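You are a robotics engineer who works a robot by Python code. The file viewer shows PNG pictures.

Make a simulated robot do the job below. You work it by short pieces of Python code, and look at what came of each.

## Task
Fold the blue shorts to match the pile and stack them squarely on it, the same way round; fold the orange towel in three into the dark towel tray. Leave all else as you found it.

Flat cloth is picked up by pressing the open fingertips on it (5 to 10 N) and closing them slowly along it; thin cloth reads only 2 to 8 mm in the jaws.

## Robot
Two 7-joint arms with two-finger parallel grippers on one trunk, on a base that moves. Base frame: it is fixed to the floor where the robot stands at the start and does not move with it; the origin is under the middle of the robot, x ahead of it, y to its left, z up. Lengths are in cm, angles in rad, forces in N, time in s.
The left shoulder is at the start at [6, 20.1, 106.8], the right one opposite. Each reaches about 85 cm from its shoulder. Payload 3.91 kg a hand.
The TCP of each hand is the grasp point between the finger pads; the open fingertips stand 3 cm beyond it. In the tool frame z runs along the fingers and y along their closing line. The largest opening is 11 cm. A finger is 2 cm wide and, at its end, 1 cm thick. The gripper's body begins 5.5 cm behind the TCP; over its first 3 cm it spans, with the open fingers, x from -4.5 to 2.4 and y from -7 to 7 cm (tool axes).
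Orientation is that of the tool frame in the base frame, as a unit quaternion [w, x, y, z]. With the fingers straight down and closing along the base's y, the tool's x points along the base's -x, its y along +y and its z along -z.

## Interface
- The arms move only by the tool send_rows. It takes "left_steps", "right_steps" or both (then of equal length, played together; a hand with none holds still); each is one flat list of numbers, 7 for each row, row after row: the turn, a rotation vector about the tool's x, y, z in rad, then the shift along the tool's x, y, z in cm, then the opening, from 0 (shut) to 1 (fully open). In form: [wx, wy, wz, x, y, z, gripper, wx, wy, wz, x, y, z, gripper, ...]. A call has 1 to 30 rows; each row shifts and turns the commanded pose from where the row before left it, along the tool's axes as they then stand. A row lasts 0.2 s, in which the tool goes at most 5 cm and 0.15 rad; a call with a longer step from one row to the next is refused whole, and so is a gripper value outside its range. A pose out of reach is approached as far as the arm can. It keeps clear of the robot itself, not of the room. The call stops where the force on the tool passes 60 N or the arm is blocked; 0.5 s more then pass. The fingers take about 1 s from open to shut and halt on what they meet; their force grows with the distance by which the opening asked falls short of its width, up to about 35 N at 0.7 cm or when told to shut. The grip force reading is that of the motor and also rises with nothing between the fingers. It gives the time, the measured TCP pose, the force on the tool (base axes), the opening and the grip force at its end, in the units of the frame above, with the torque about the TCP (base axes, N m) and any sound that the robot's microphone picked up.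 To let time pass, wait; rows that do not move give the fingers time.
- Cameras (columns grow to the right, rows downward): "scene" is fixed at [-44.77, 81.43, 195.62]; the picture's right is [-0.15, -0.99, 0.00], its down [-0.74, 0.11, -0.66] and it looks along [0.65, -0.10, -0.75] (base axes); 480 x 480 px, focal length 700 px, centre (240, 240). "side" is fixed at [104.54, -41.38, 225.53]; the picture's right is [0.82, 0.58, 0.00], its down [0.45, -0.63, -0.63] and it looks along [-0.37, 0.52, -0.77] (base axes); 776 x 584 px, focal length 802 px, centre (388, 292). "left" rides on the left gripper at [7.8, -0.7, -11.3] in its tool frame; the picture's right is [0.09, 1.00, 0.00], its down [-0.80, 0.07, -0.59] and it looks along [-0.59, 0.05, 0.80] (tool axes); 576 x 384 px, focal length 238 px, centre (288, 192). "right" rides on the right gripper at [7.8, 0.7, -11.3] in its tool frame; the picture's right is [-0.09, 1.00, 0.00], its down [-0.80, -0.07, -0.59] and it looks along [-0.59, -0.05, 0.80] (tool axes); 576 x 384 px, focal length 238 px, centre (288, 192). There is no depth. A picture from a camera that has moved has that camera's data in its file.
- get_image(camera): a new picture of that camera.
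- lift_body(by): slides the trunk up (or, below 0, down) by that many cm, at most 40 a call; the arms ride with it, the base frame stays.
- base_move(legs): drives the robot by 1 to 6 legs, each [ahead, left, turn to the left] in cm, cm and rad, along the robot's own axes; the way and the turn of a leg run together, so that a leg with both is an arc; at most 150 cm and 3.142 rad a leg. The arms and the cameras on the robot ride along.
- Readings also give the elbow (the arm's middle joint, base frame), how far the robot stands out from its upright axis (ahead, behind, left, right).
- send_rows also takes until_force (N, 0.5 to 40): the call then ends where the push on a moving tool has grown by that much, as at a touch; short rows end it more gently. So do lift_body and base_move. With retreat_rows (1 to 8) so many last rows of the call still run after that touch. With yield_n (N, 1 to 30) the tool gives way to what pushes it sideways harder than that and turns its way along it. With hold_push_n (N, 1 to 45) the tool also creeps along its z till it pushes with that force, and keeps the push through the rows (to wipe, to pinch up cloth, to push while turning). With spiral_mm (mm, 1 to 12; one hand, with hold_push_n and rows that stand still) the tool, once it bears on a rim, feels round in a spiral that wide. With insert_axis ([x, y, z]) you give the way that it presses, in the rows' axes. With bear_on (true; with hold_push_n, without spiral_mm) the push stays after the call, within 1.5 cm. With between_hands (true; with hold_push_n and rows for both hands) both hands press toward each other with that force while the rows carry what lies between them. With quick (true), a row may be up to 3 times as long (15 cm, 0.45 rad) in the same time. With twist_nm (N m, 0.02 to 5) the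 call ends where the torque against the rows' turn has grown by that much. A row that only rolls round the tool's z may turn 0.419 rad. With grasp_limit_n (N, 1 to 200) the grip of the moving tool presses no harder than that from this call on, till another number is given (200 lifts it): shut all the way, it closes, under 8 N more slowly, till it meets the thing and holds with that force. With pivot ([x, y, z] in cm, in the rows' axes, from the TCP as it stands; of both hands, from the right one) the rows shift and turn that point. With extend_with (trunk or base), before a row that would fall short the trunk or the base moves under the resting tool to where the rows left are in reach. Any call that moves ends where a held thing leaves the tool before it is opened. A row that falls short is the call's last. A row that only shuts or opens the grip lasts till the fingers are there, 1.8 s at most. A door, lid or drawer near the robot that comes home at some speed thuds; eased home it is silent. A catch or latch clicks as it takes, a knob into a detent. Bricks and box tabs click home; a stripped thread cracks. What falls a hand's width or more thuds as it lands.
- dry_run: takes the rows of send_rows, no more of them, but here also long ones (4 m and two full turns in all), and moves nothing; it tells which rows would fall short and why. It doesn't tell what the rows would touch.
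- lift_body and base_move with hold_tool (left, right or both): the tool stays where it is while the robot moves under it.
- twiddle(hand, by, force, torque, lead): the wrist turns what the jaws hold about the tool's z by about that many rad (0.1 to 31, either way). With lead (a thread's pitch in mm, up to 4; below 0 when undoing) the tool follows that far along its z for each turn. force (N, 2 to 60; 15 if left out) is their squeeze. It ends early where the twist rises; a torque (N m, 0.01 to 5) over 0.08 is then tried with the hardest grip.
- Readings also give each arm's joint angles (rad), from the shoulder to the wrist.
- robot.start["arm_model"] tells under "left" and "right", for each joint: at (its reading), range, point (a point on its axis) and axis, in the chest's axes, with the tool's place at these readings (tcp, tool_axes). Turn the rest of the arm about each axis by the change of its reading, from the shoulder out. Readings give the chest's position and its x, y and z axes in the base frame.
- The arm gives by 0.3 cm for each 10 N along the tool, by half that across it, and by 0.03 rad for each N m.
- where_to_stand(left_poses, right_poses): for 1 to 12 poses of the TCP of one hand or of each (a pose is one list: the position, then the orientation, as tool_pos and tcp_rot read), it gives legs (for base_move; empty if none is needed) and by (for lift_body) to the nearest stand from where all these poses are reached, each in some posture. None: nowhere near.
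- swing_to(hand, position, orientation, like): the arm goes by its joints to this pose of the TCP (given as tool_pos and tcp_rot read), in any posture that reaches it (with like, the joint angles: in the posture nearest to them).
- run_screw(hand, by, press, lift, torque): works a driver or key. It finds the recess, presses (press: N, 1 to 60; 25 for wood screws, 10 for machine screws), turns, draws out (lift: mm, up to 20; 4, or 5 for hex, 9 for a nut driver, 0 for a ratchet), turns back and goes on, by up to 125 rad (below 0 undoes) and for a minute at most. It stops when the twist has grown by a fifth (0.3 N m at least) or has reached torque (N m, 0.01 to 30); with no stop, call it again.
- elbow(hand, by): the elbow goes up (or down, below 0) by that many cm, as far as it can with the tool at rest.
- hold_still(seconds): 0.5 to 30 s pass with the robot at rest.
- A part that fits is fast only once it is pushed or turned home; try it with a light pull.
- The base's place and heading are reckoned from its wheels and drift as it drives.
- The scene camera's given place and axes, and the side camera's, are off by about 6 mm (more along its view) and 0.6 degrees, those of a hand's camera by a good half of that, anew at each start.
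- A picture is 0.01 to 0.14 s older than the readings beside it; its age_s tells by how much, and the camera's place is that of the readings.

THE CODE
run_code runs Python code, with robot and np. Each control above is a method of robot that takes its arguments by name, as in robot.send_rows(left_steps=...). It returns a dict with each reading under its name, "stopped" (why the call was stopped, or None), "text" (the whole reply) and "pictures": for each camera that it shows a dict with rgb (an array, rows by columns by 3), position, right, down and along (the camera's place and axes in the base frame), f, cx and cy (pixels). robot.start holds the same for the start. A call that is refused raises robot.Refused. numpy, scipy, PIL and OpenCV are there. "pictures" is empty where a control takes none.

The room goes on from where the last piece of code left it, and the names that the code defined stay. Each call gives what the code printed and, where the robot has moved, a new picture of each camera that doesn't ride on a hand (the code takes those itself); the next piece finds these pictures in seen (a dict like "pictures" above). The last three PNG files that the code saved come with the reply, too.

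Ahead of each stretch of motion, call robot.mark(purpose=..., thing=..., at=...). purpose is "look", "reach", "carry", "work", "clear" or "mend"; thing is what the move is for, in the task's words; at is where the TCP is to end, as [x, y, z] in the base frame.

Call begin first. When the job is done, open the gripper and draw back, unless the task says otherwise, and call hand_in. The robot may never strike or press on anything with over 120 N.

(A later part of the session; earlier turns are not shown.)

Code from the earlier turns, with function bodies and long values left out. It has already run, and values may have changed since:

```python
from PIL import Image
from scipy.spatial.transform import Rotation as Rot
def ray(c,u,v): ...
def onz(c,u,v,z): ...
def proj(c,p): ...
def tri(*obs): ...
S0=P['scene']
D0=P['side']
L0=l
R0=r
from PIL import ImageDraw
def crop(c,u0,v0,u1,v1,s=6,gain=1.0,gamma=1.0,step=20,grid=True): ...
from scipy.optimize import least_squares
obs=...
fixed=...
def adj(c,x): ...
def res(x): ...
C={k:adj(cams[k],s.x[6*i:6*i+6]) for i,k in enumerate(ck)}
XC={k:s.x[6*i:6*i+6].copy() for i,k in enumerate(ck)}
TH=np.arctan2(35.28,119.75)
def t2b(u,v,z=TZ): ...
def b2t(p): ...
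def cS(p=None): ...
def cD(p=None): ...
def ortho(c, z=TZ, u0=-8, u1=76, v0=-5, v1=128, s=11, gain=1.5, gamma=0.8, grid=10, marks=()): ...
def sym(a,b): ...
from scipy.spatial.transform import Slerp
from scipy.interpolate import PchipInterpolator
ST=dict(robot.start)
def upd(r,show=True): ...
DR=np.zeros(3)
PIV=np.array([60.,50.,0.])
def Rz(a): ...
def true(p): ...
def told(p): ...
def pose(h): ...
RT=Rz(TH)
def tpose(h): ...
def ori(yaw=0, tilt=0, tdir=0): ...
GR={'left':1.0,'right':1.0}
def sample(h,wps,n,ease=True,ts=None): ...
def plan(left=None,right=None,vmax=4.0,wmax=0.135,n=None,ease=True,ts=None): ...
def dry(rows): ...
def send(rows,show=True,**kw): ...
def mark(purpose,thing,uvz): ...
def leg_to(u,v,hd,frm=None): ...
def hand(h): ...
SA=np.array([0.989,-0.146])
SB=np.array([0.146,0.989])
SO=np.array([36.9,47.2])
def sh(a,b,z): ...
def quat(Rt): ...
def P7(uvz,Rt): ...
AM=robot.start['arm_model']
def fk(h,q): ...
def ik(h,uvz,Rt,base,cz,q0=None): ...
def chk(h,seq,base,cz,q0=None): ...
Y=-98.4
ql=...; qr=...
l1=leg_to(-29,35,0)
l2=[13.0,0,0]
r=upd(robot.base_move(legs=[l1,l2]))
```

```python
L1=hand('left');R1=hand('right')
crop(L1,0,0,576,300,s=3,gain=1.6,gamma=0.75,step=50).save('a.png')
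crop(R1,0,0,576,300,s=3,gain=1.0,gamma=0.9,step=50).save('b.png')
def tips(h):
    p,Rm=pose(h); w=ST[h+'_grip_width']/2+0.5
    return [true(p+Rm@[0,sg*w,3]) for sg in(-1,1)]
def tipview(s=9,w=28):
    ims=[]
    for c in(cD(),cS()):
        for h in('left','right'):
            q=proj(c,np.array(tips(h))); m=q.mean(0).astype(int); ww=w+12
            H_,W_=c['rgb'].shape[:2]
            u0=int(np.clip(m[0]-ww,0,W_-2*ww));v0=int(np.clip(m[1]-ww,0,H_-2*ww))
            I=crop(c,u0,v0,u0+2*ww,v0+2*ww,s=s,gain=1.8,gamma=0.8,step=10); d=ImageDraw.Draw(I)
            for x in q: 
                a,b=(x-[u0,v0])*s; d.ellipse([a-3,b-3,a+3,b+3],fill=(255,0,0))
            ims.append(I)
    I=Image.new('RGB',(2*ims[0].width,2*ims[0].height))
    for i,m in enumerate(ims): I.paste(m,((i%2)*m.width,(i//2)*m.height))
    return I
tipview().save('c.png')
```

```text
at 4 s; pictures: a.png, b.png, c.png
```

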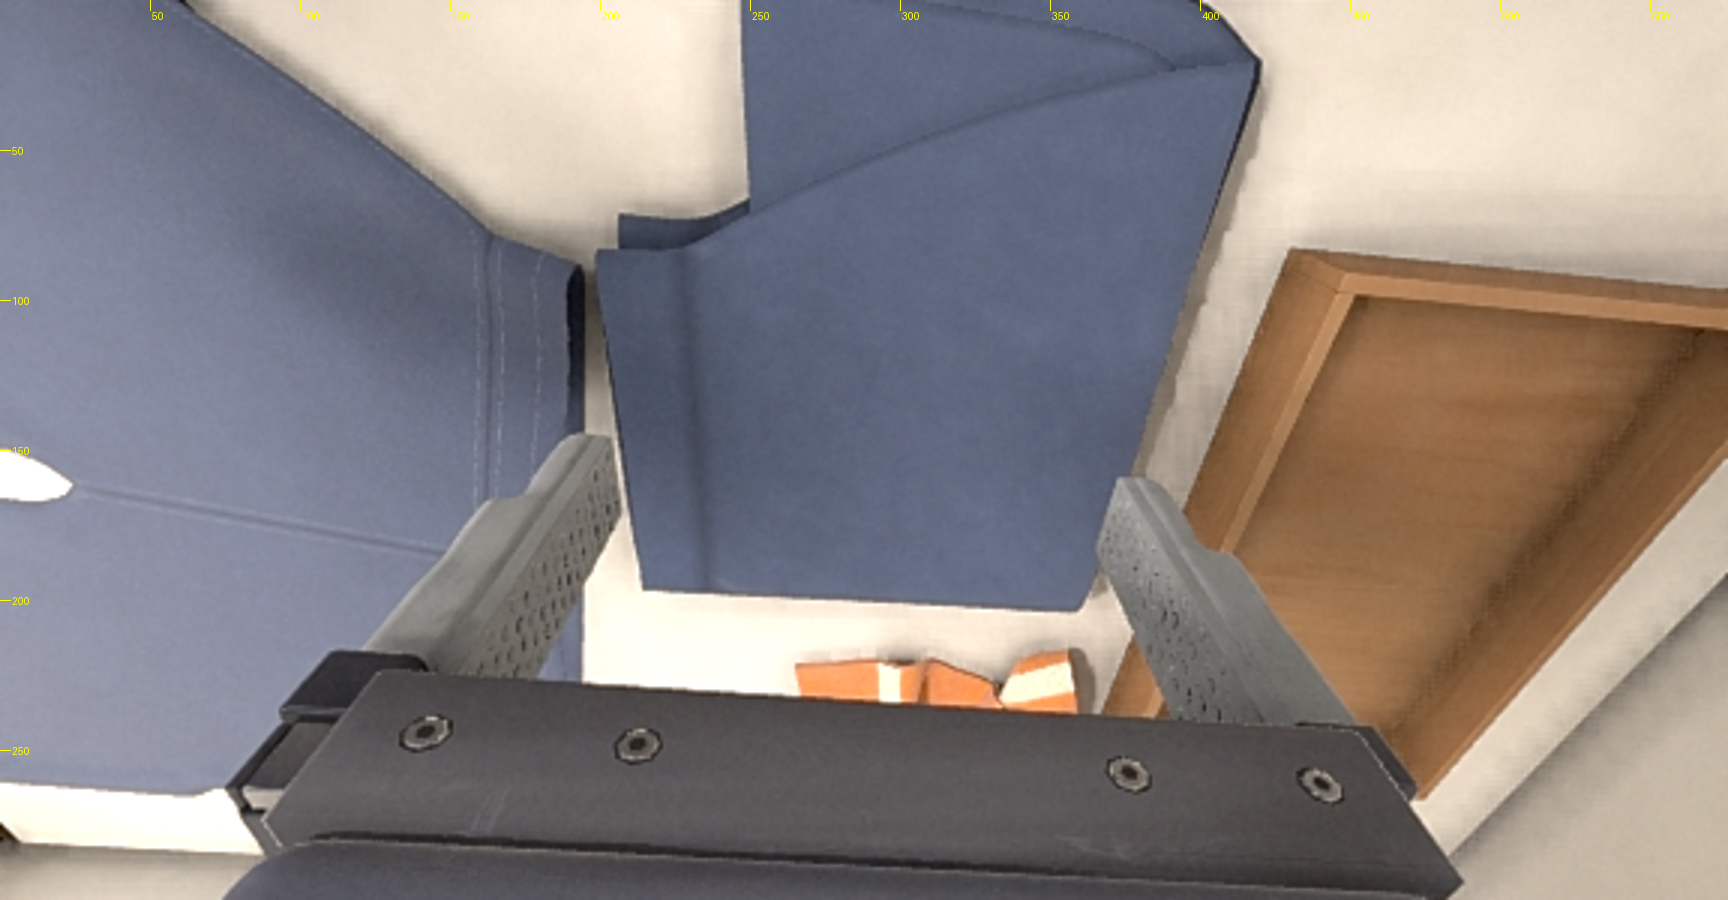

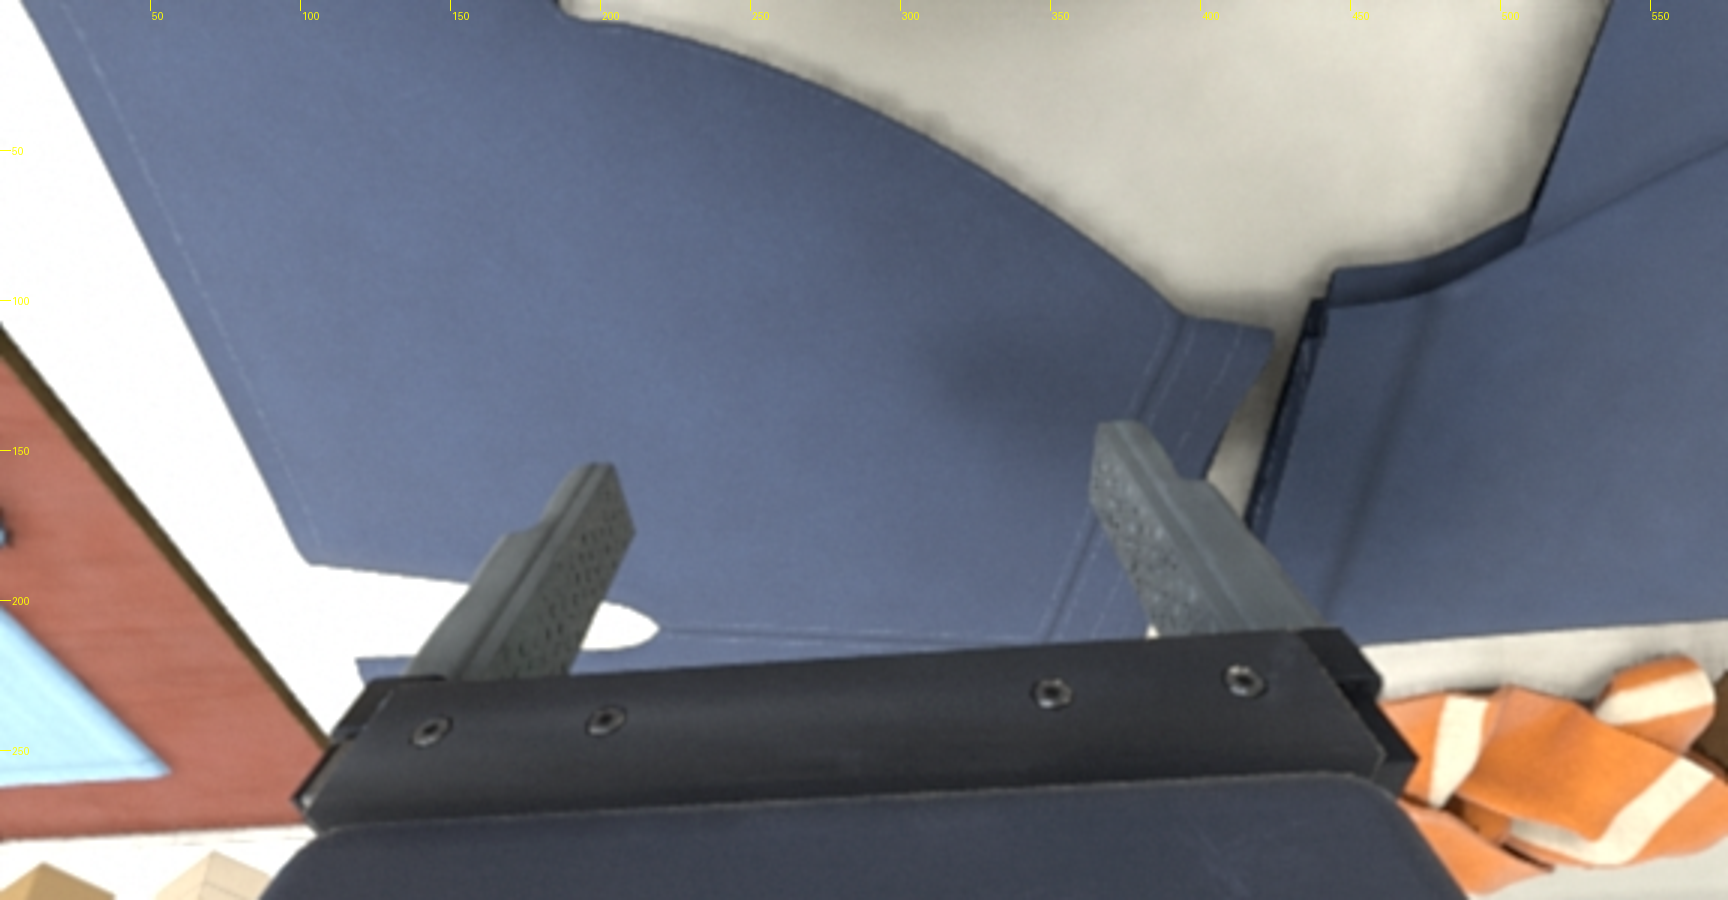

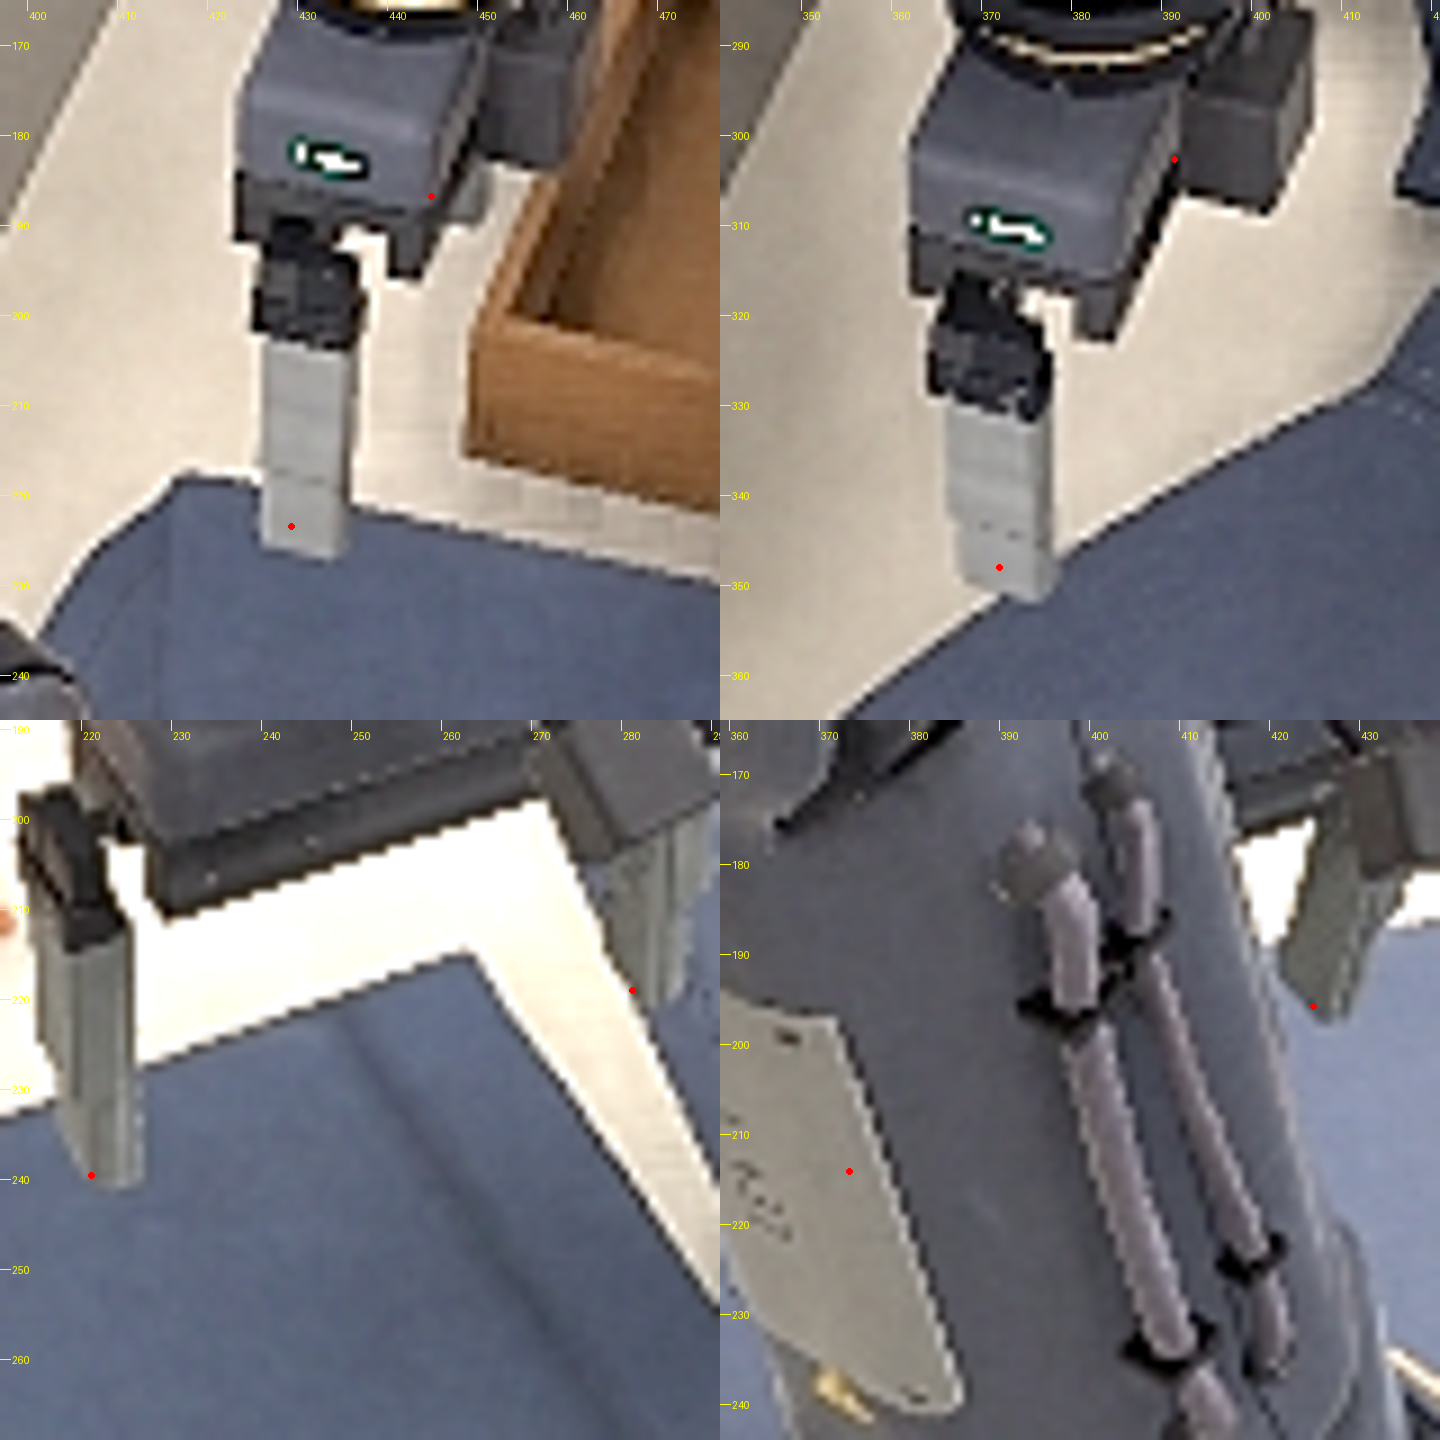

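```python
def q2R(q): return Rot.from_quat([q[1],q[2],q[3],q[0]]).as_matrix()
VIEWS={'L':('left',L0,q2R(robot.start['left_tcp_rot']),0),'R':('right',R0,q2R(robot.start['right_tcp_rot']),0),
       'L1':('left',L1['told'],pose('left')[1],1),'R1':('right',R1['told'],pose('right')[1],1)}
def add(n,k,uv,flag=None):
    if n not in obs: obs[n]=({},flag)
    obs[n][0][k]=uv
add('crotch','L1',(74/3,486/3));add('crotch','R1',(659/3,627/3))
add('pile far right','L1',(642/3,590/3));add('pile far left','L1',(1082/3,611/3))
add('pile waist up','L1',(596/3,250/3));add('pile waist up','R1',(1329/3,309/3))
add('pile waist low','L1',(618/3,213/3));add('pile waist low','R1',(1334/3,269/3))
add('tray nr bot','L1',(1290/3,247/3));add('tray nr top','L1',(1341/3,272/3))
add('towel corner','L1',(795/3,663/3))
add('notch near','R1',(565/3,18/3))
add('hem inner near','R1',(307/3,563/3));add('hem inner near','D',(779/2,1047/2))
add('hem inner far','R1',(356/3,659/3));add('hem inner far','D',(845/2,1078/2))
add('waistband near','R1',(1182/3,315/3));add('waistband near','L1',(491/3,232/3));add('waistband near','D',(370+358/8,205+974/8))
fixed2=[('D',(430.5,226.2),'left',-1),('D',(371.5,351),'right',-1)]
names=list(obs)
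def handadj(c,Rt,x,dr):
    d=adj(c,np.r_[Rt@x[:3],Rt@x[3:]])
    d['position']=Rz(dr[2])@(d['position']-PIV)+PIV+[dr[0],dr[1],0]
    for k in('right','down','along'): d[k]=Rz(dr[2])@d[k]
    return d
def camset(x):
    cs={'S':adj(S0,x[0:6]),'D':adj(D0,x[6:12])}
    for k,(h,c,Rt,di) in VIEWS.items(): cs[k]=handadj(c,Rt,x[12:18] if h=='left' else x[18:24],x[25:28] if di else np.zeros(3))
    return cs
# finger tip inner corners as the hand cameras see them (tool frame)
def res(x):
    cs=camset(x);T=x[24];r=[]
    for i in range(4):
        sp,sr=(0.5,0.007) if i<2 else (0.25,0.004)
        r+=list(x[6*i:6*i+3]/sp)+list(x[6*i+3:6*i+6]/sr)
    r+=list(x[25:28]/[0.5,0.5,0.01])
    for j,n in enumerate(names):
        p=x[28+3*j:31+3*j]
        for k,uv in obs[n][0].items(): r+=list((proj(cs[k],p)-uv)/0.7)
        if obs[n][1]: r.append((p[2]-T)/0.05)
    for k,uv,p in fixed: r+=list((proj(cs[k],p)-uv)/2)
    return np.array(r)
x0=np.zeros(28);x0[:12]=np.r_[XC['S'],XC['D']];x0[24]=80;cs=camset(x0)
p0=[]
for n in names:
    o=[(cs[k],*uv) for k,uv in obs[n][0].items()]; p0.append(tri(*o)[0] if len(o)>1 else onz(*o[0],80))
s=least_squares(res,np.r_[x0,np.ravel(p0)],loss='soft_l1');cs=camset(s.x)
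print(s.cost,'table',s.x[24],'drift',s.x[25:28]);print(s.x[:24].reshape(4,6).round(4))
LM={}
for j,n in enumerate(names):
    p=s.x[28+3*j:31+3*j];LM[n]=p; print(n,b2t(p).round(2),max(np.abs(proj(cs[k],p)-uv).max() for k,uv in obs[n][0].items()).round(1))
XC={'S':s.x[0:6],'D':s.x[6:12],'left':s.x[12:18],'right':s.x[18:24]};DR[:]=s.x[25:28];C=cs
def hand(h):
    c=robot.get_image(camera=h)['pictures'][h]; d=handadj(c,pose(h)[1],XC[h],DR); d['told']=c; d['Rt']=pose(h)[1]; d['h']=h; return d
mark('reach','blue shorts',(24,38.5,100))
r=upd(robot.base_move(legs=[[8.4,-0.5,0]]))
```

```text
18.46894592341096 table 79.87724197156791 drift [ 0.0336898  -0.19963761 -0.00342667]
[[-2.500e-03  1.401e-01  8.349e-01  7.000e-04 -1.900e-03  1.100e-02]
 [-4.845e-01  9.620e-02  1.340e-02  4.000e-04  6.200e-03 -1.200e-03]
 [ 4.690e-02 -1.051e-01  1.133e-01  2.200e-03  1.800e-03  2.200e-03]
 [-5.160e-02  1.623e-01 -3.743e-01 -1.000e-04 -8.000e-04 -9.000e-04]]
crotch [33.62 24.96 80.19] 0.6
waist far [57.28 50.75 80.65] 0.2
seam [36.96 47.32 80.27] 0.3
towel corner [44.13 67.11 80.08] 0.1
tray nr top [15.28 89.66 84.96] 0.5
tray nr bot [15.27 89.84 79.88] 0.6
tray nl top [ 15.39 112.05  84.94] 0.0
tray fl top [ 48.62 112.14  84.75] 0.1
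table corner [ 1.100e-01 -6.000e-02  7.987e+01] 0.2
hem near [-0.18 10.8  80.69] 0.8
pile far right [36.83 57.8  82.16] 0.5
pile far left [35.62 84.32 82.95] 1.0
pile hem low [ 5.68 65.36 81.84] 0.6
pile hem up [ 7.67 64.16 82.04] 0.2
pile hem bottom [ 4.95 66.63 80.17] 0.1
pile waist up [17.64 57.67 82.15] 1.1
pile waist low [16.46 58.31 80.64] 0.8
table far right [71.61  0.13 79.88] 0.0
table near left [-4.0000e-02  1.2493e+02  7.9880e+01] 0.0
table far left [ 71.58 125.34  79.88] 0.0
notch near [ 5.51 29.1  80.34] 0.8
hem inner near [27.4   6.84 80.09] 0.7
hem inner far [34.37  5.96 80.19] 0.0
waistband near [17.79 52.35 80.64] 1.3
stopped: None t 5.8
left uvz [ 25.67  69.42 105.57] F [-0.1, 0.3, -0.3] w 11.0 gf 0.1 q [0.284, 0.045, -0.026, 2.077, -0.41, 0.951, -0.08]
right uvz [ 23.57  38.17 100.46] F [0.0, 0.5, -0.3] w 11.0 gf 0.0 q [-0.771, 0.63, 0.012, 2.016, -0.363, 0.782, 1.079]
base [-7.4 35.1] -0.1 chest z 112.76 {}
at 6 s; pictures: scene, side
```

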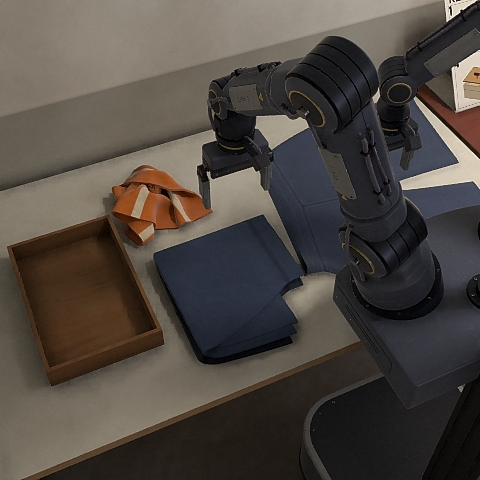

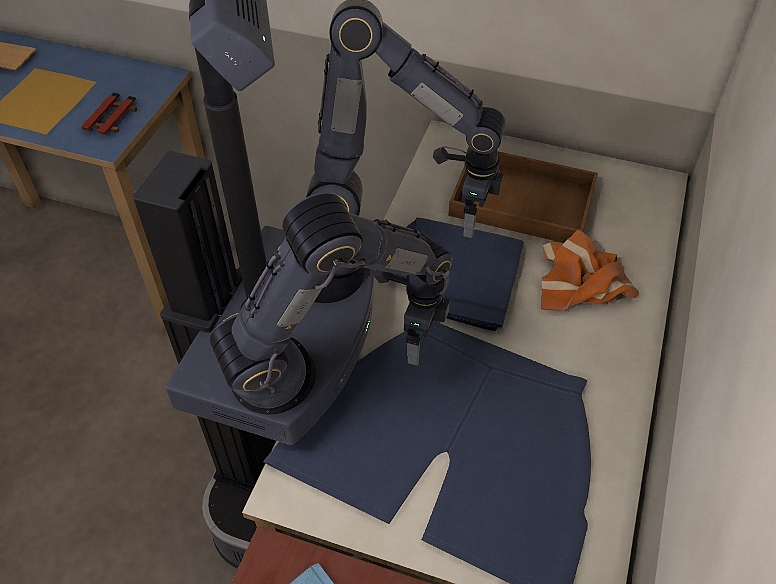

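```python
L2=hand('left')
Y=-98.4
rows=plan(left=[(sh(14,6,94),ori(-85),0.5),(sh(16.4,4,87.5),ori(Y),5/11)],right=[(sh(24,-34,93),ori(-85),0.5),(sh(28.1,-38.8,87.5),ori(Y),5/11)])
dry(rows)
```

```text
17 rows; every row is in reach
at 6 s; pictures: scene, side
```

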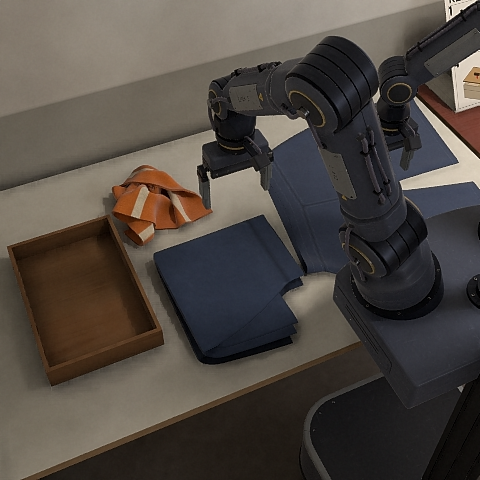

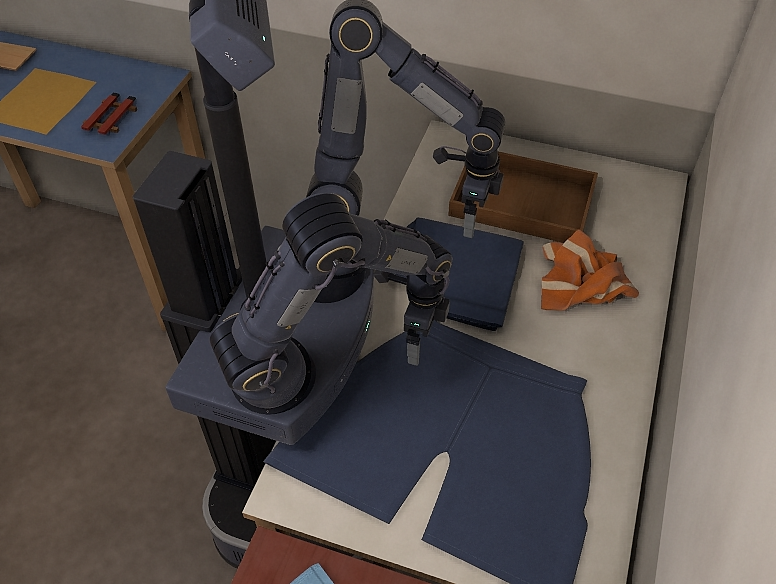

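```python
mark('reach','blue shorts',sh(28.1,-38.8,83))
r=send(rows)
def foot(c,I,s,z=80.3,u0=0,v0=0):
    h=c['h'];p,Rm=pose(h);w=ST[h+'_grip_width']/2;d=ImageDraw.Draw(I)
    for sg in(-1,1):
        pts=[]
        for x,y in[(-1,w),(1,w),(1,w+1),(-1,w+1),(-1,w)]:
            q=true(p+Rm@[x,sg*y,3]);q[2]=z;pts.append(tuple((proj(c,q)-[u0,v0])*s))
        d.line(pts,fill=(255,0,0))
    return I
HC={}
def hands(z=80.3,s=2.5,gl=1.6,gr=1.1,f=True,name='h.png',v1=290):
    ims=[]
    for h,g in(('left',gl),('right',gr)):
        c=HC[h]=hand(h); I=crop(c,0,0,576,v1,s=3,gain=g,gamma=0.8,step=50)
        ims.append(foot(c,I,3,z) if f else I)
    I=Image.new('RGB',(ims[0].width,2*ims[0].height));I.paste(ims[0],(0,0));I.paste(ims[1],(0,ims[0].height));I.save(name)
hands()
```

```text
stopped: None t 10.2
left uvz [53.64 48.69 87.58] F [0.1, 0.0, -0.3] w 5.09 gf 0.0 q [0.056, 1.175, 0.279, 1.114, -0.73, 1.026, -1.216]
right uvz [58.94  4.69 87.54] F [-0.8, 0.2, 0.2] w 5.09 gf 0.0 q [0.059, 1.265, -0.393, 0.71, 0.033, 1.126, 1.527]
base [-7.4 35.1] -0.1 chest z 112.76 {}
at 10 s; pictures: scene, side, h.png
```

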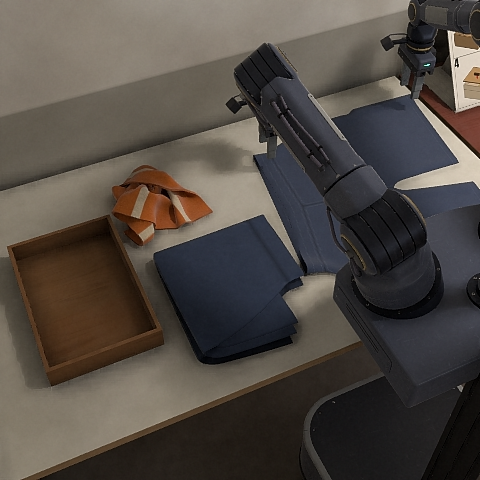

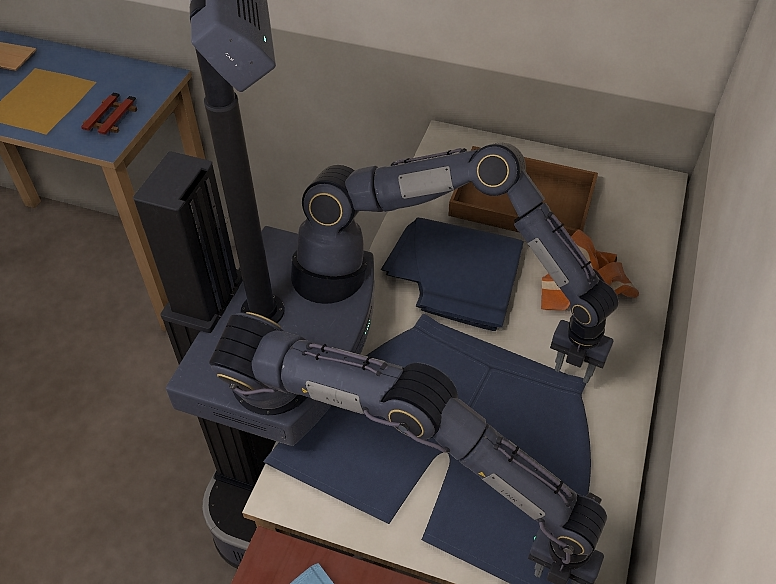

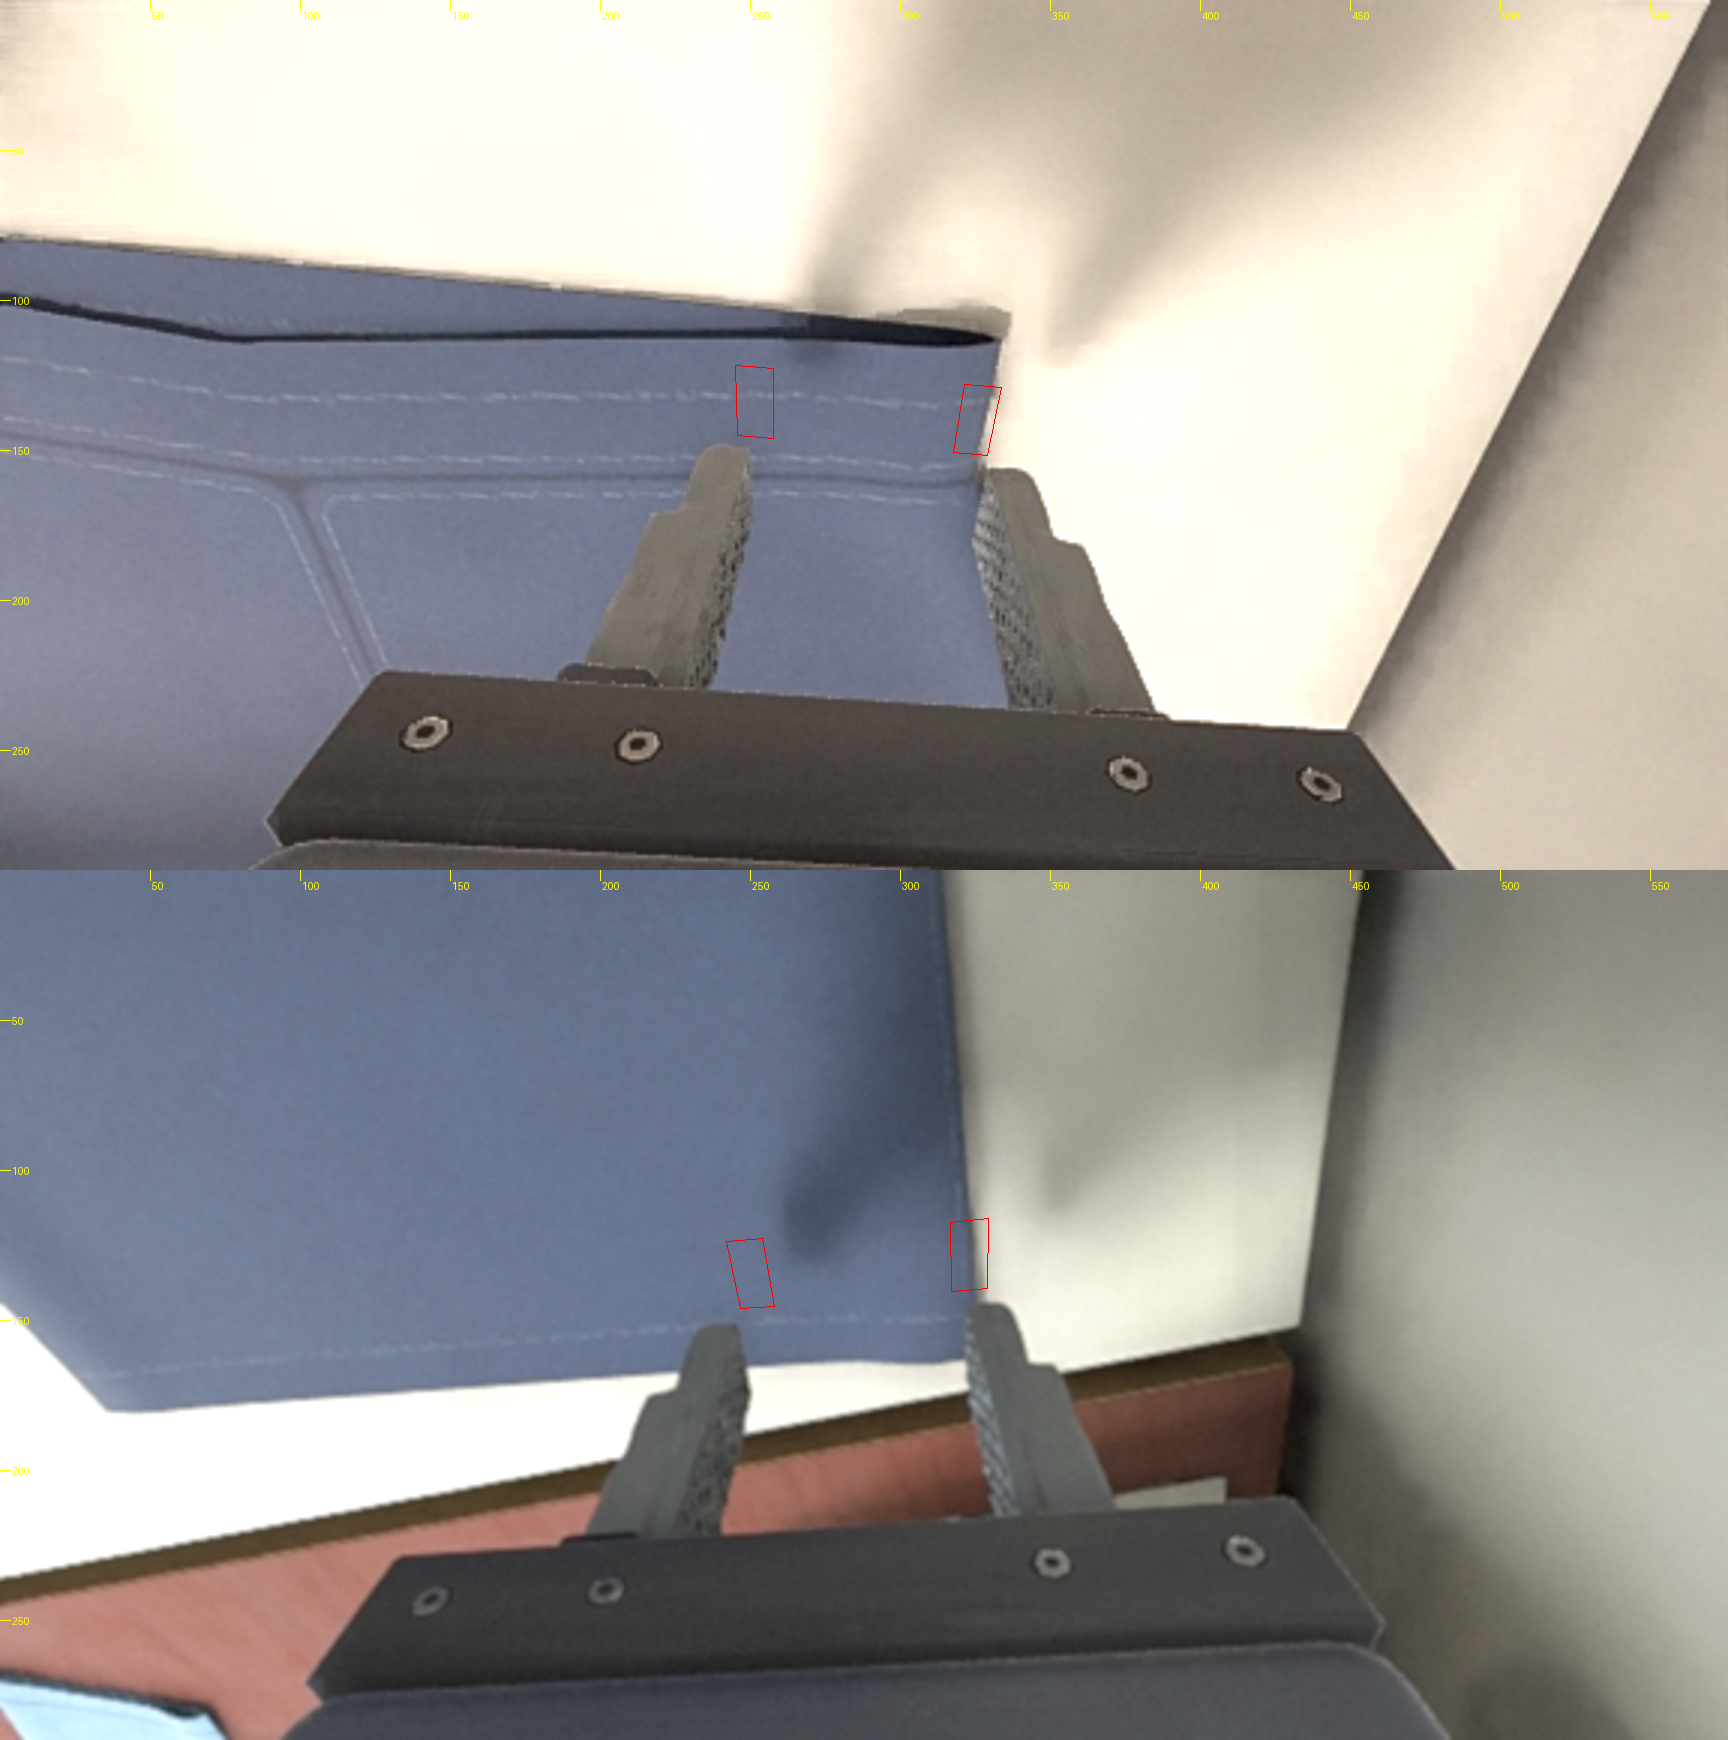

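```python
mark('reach','blue shorts',sh(27.9,-39.4,83))
rows=plan(left=[(sh(16.2,3.9,84.6),ori(Y),None),(sh(16.2,3.9,82.6),ori(Y),None)],right=[(sh(27.9,-39.4,84.6),ori(Y),None),(sh(27.9,-39.4,82.6),ori(Y),None)],vmax=0.6,ease=False)
r=send(rows,until_force=3)
def pinch_rows(h,still,n=10,pre=3):
    # still: -1 keeps the finger on the tool's -y side in place, +1 the other, 0 neither
    g0=GR[h]; rows=[[0,0,0,0,0,0,g0]]*pre
    for i in range(1,n+1): rows.append([0,0,0,0,still*g0*11/2/n,0,g0*(1-i/n)])
    rows+=[[0,0,0,0,0,0,0]]*2
    return np.array(rows,float)
```

```text
stopped: stopped in row 9 (left hand): the force on the tool changed by as much as was asked; the commanded pose now lies on the row's line, as far along as the tool got t 12.8
left uvz [53.52 48.73 83.37] F [0.1, 0.1, 1.7] w 5.0 gf 0.0 q [0.072, 1.253, 0.257, 1.094, -0.749, 0.956, -1.222]
right uvz [58.75  4.16 83.3 ] F [-0.1, 0.6, 2.5] w 5.0 gf 0.1 q [0.098, 1.342, -0.387, 0.677, 0.04, 1.072, 1.525]
base [-7.4 35.1] -0.1 chest z 112.76 {}
at 13 s; pictures: scene, side
```

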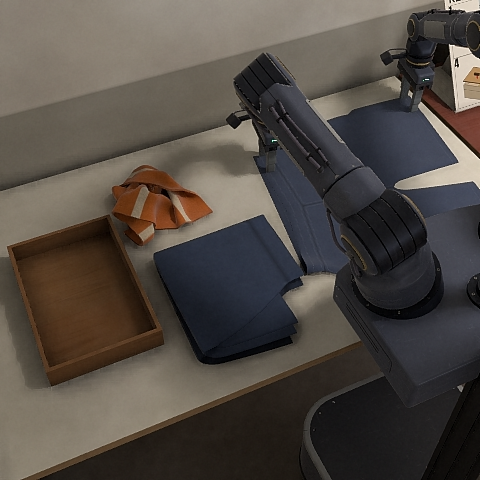

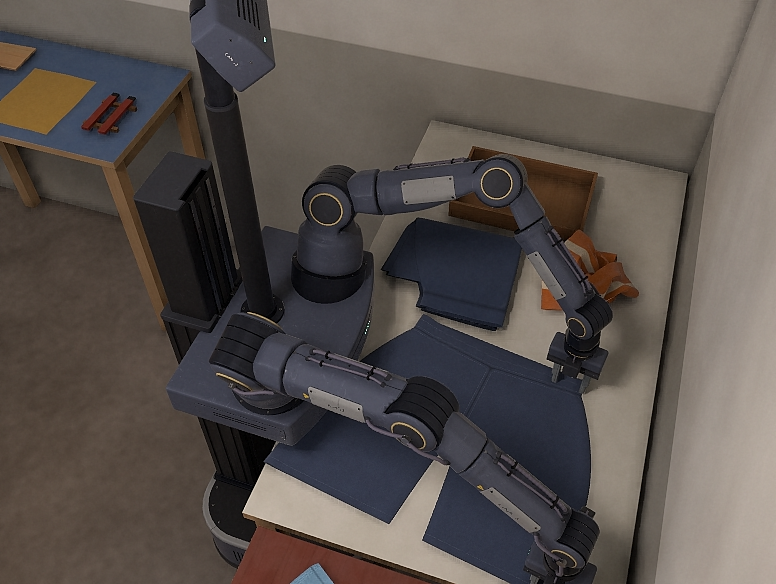

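```python
r=send({'left':pinch_rows('left',-1),'right':pinch_rows('right',-1)},hold_push_n=7)
print(r['text'][:300])
hands(f=False)
```

```text
stopped: None t 16.1
left uvz [51.16 48.98 83.31] F [2.2, -1.1, 8.1] w 0.7 gf 9.4 q [0.075, 1.194, 0.232, 1.234, -0.768, 0.874, -1.164]
right uvz [56.38  4.57 83.3 ] F [1.2, 1.8, 6.1] w 0.83 gf 28.5 q [0.066, 1.262, -0.391, 0.873, 0.038, 0.96, 1.52]
base [-7.4 35.1] -0.1 chest z 112.77 {}
time: 16.1
left_tool_pos: [78.07, 57.26, 83.31]
left_tcp_rot: [0.005, 0.657, 0.754, 0.004]
left_contact_force: [2.2, -1.1, 8.1]
left_mean force: [2.29, -1.37, 7.09]
left_ft_torque: [-0.04, -0.05, 0.0]
left_grip_width: 0.7
left_finger_force: 9.4
left_joint angles: [0.075, 1.194, 0.232, 1.234, -0.768,
at 16 s; pictures: scene, side, h.png
```

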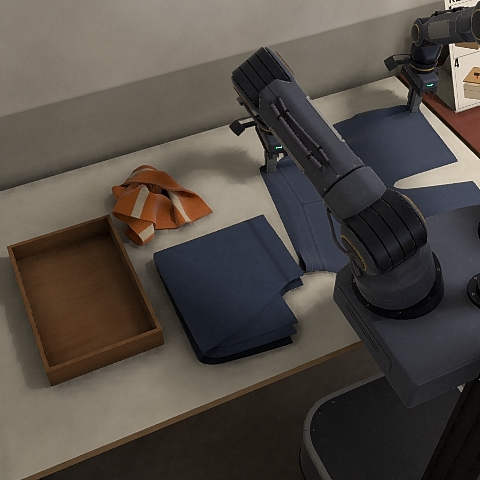

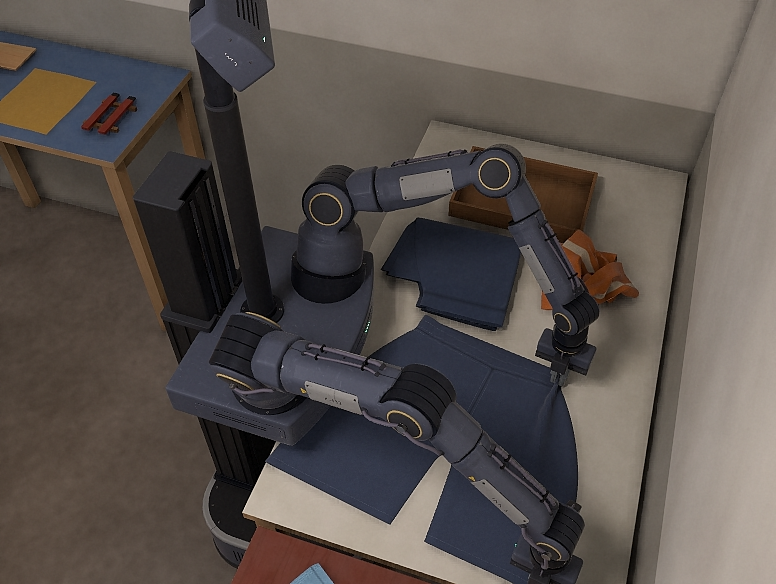

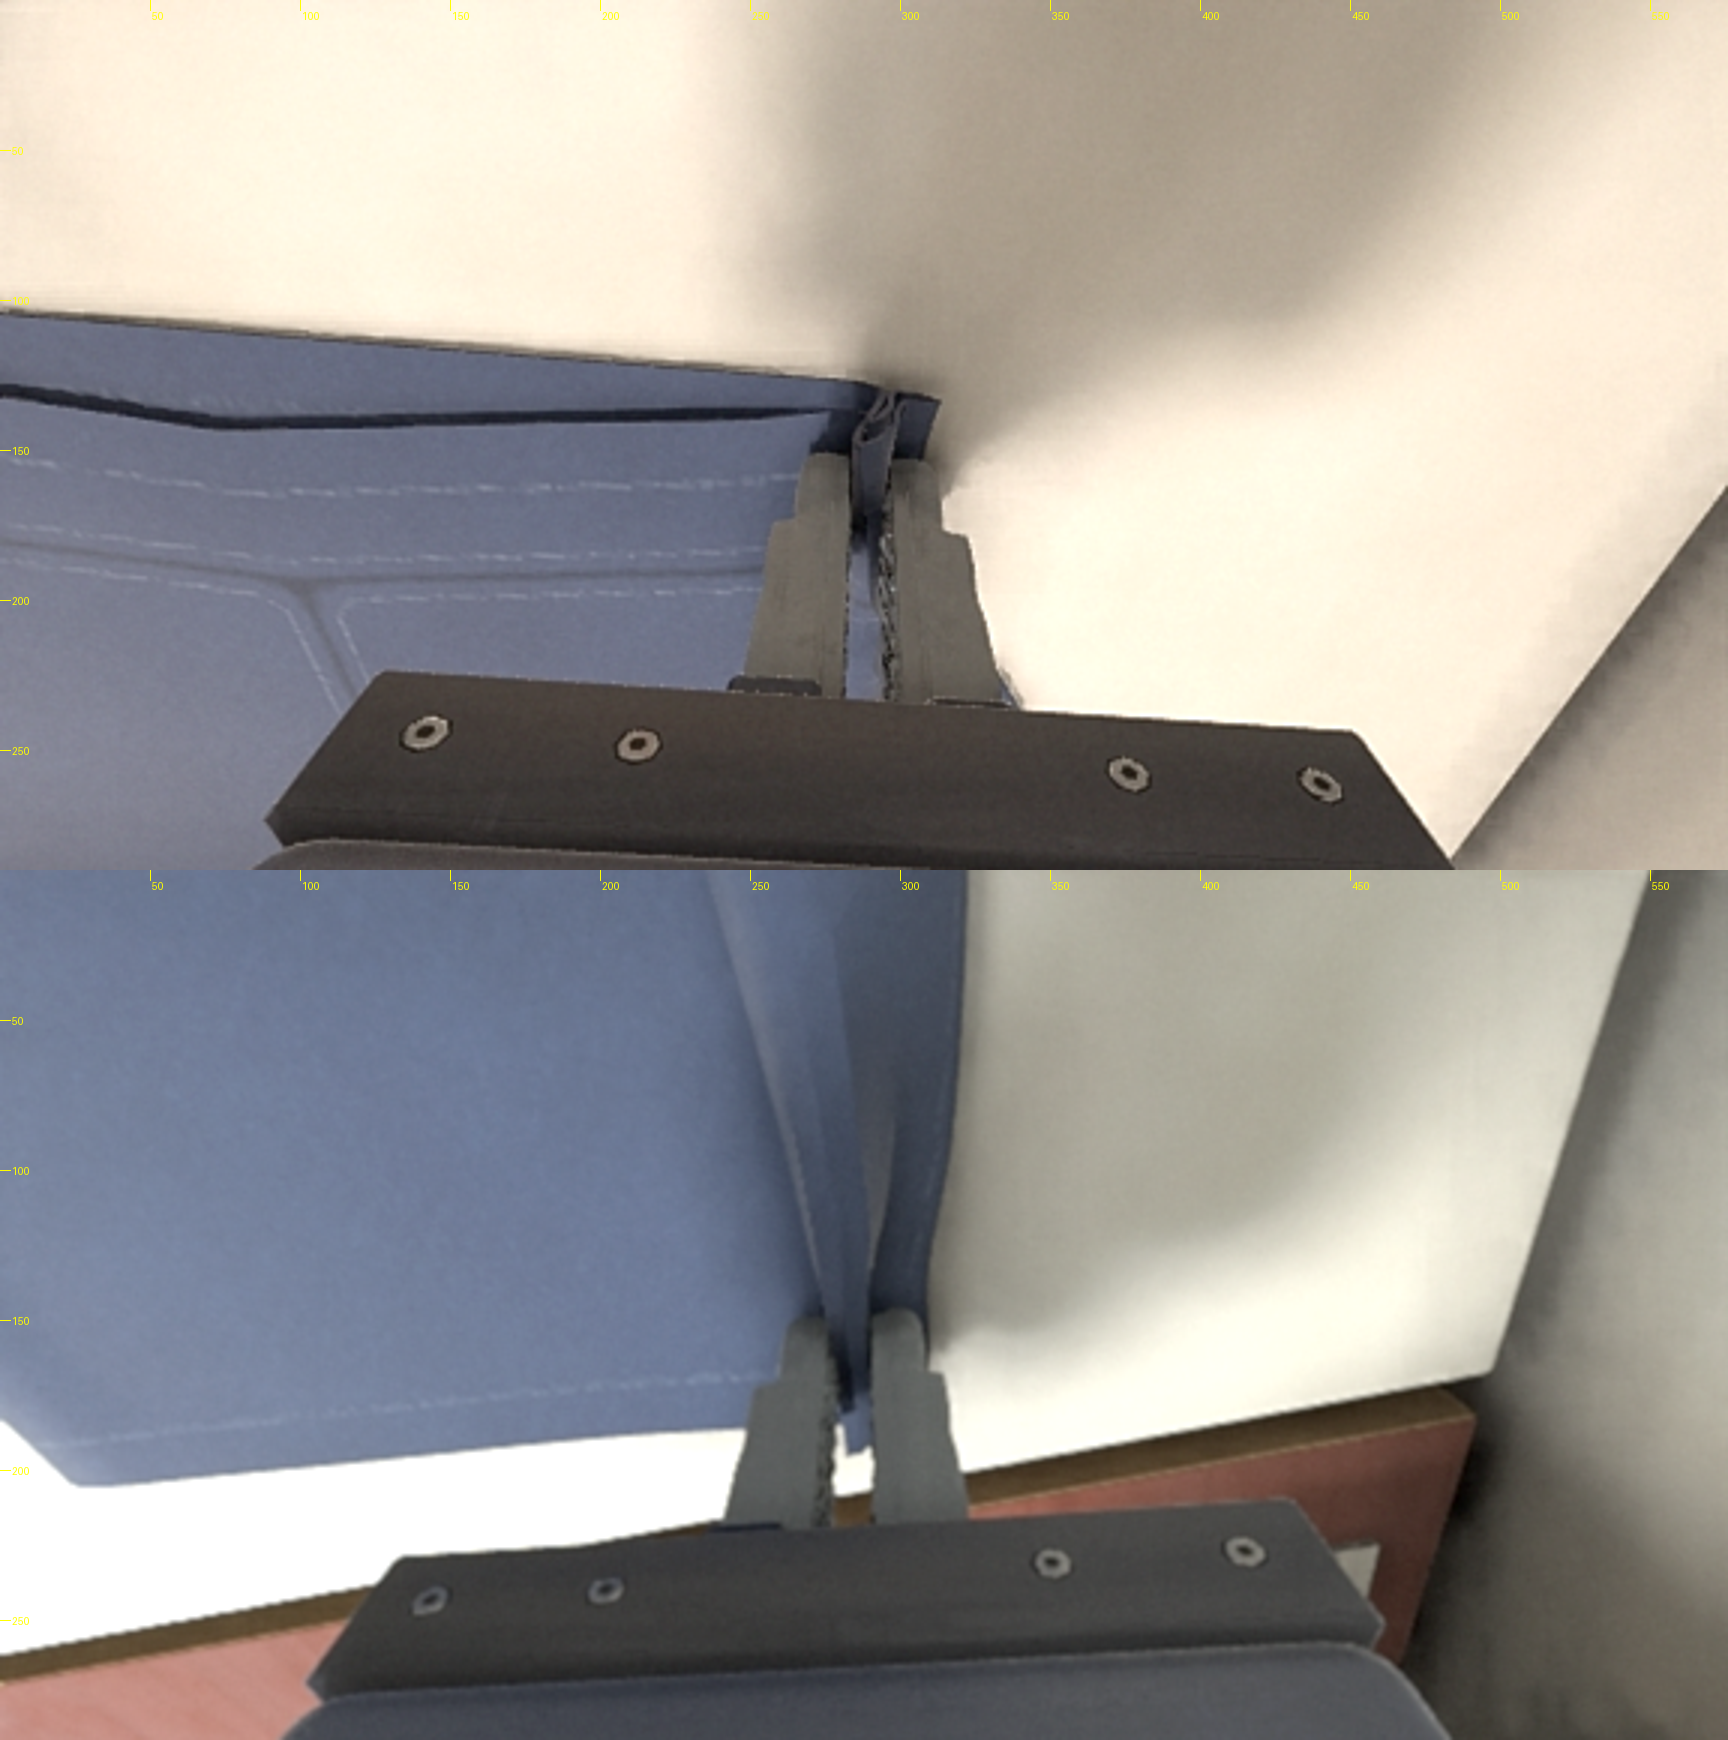

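```python
def tipw(p,Rt,g=None): return (np.array(p,float)-3*Rt[:,2],Rt,g)
TD=-8.4
rows=plan(left=[tipw(sh(12.2,3.9,83.3),ori(Y,2,TD)),tipw(sh(6.5,3.9,88.3),ori(Y,8,TD)),tipw(sh(0,3.9,92.7),ori(Y,15,TD))],
          right=[tipw(sh(23,-39.3,84.8),ori(Y,2,TD)),tipw(sh(12.5,-39.2,95),ori(Y,10,TD)),tipw(sh(0,-39.2,103.8),ori(Y,20,TD))],vmax=2.8,ts=[0.15,0.56,1])
dry(rows)
mark('work','blue shorts',sh(-1,-39.2,106.6))
r=send(rows)
hands(f=False)
```

```text
17 rows; every row is in reach
stopped: None t 20.1
left uvz [36.66 51.16 95.43] F [0.5, -0.8, -0.1] w 0.67 gf 9.2 q [-0.052, 0.564, 0.091, 2.08, -0.983, 0.468, -0.752]
right uvz [ 30.09   8.73 106.37] F [-0.4, 0.9, -0.9] w 0.38 gf 34.8 q [-0.862, 0.01, -0.885, 2.255, -0.679, 0.613, 2.149]
base [-7.4 35.1] -0.1 chest z 112.76 {}
at 20 s; pictures: scene, side, h.png
```

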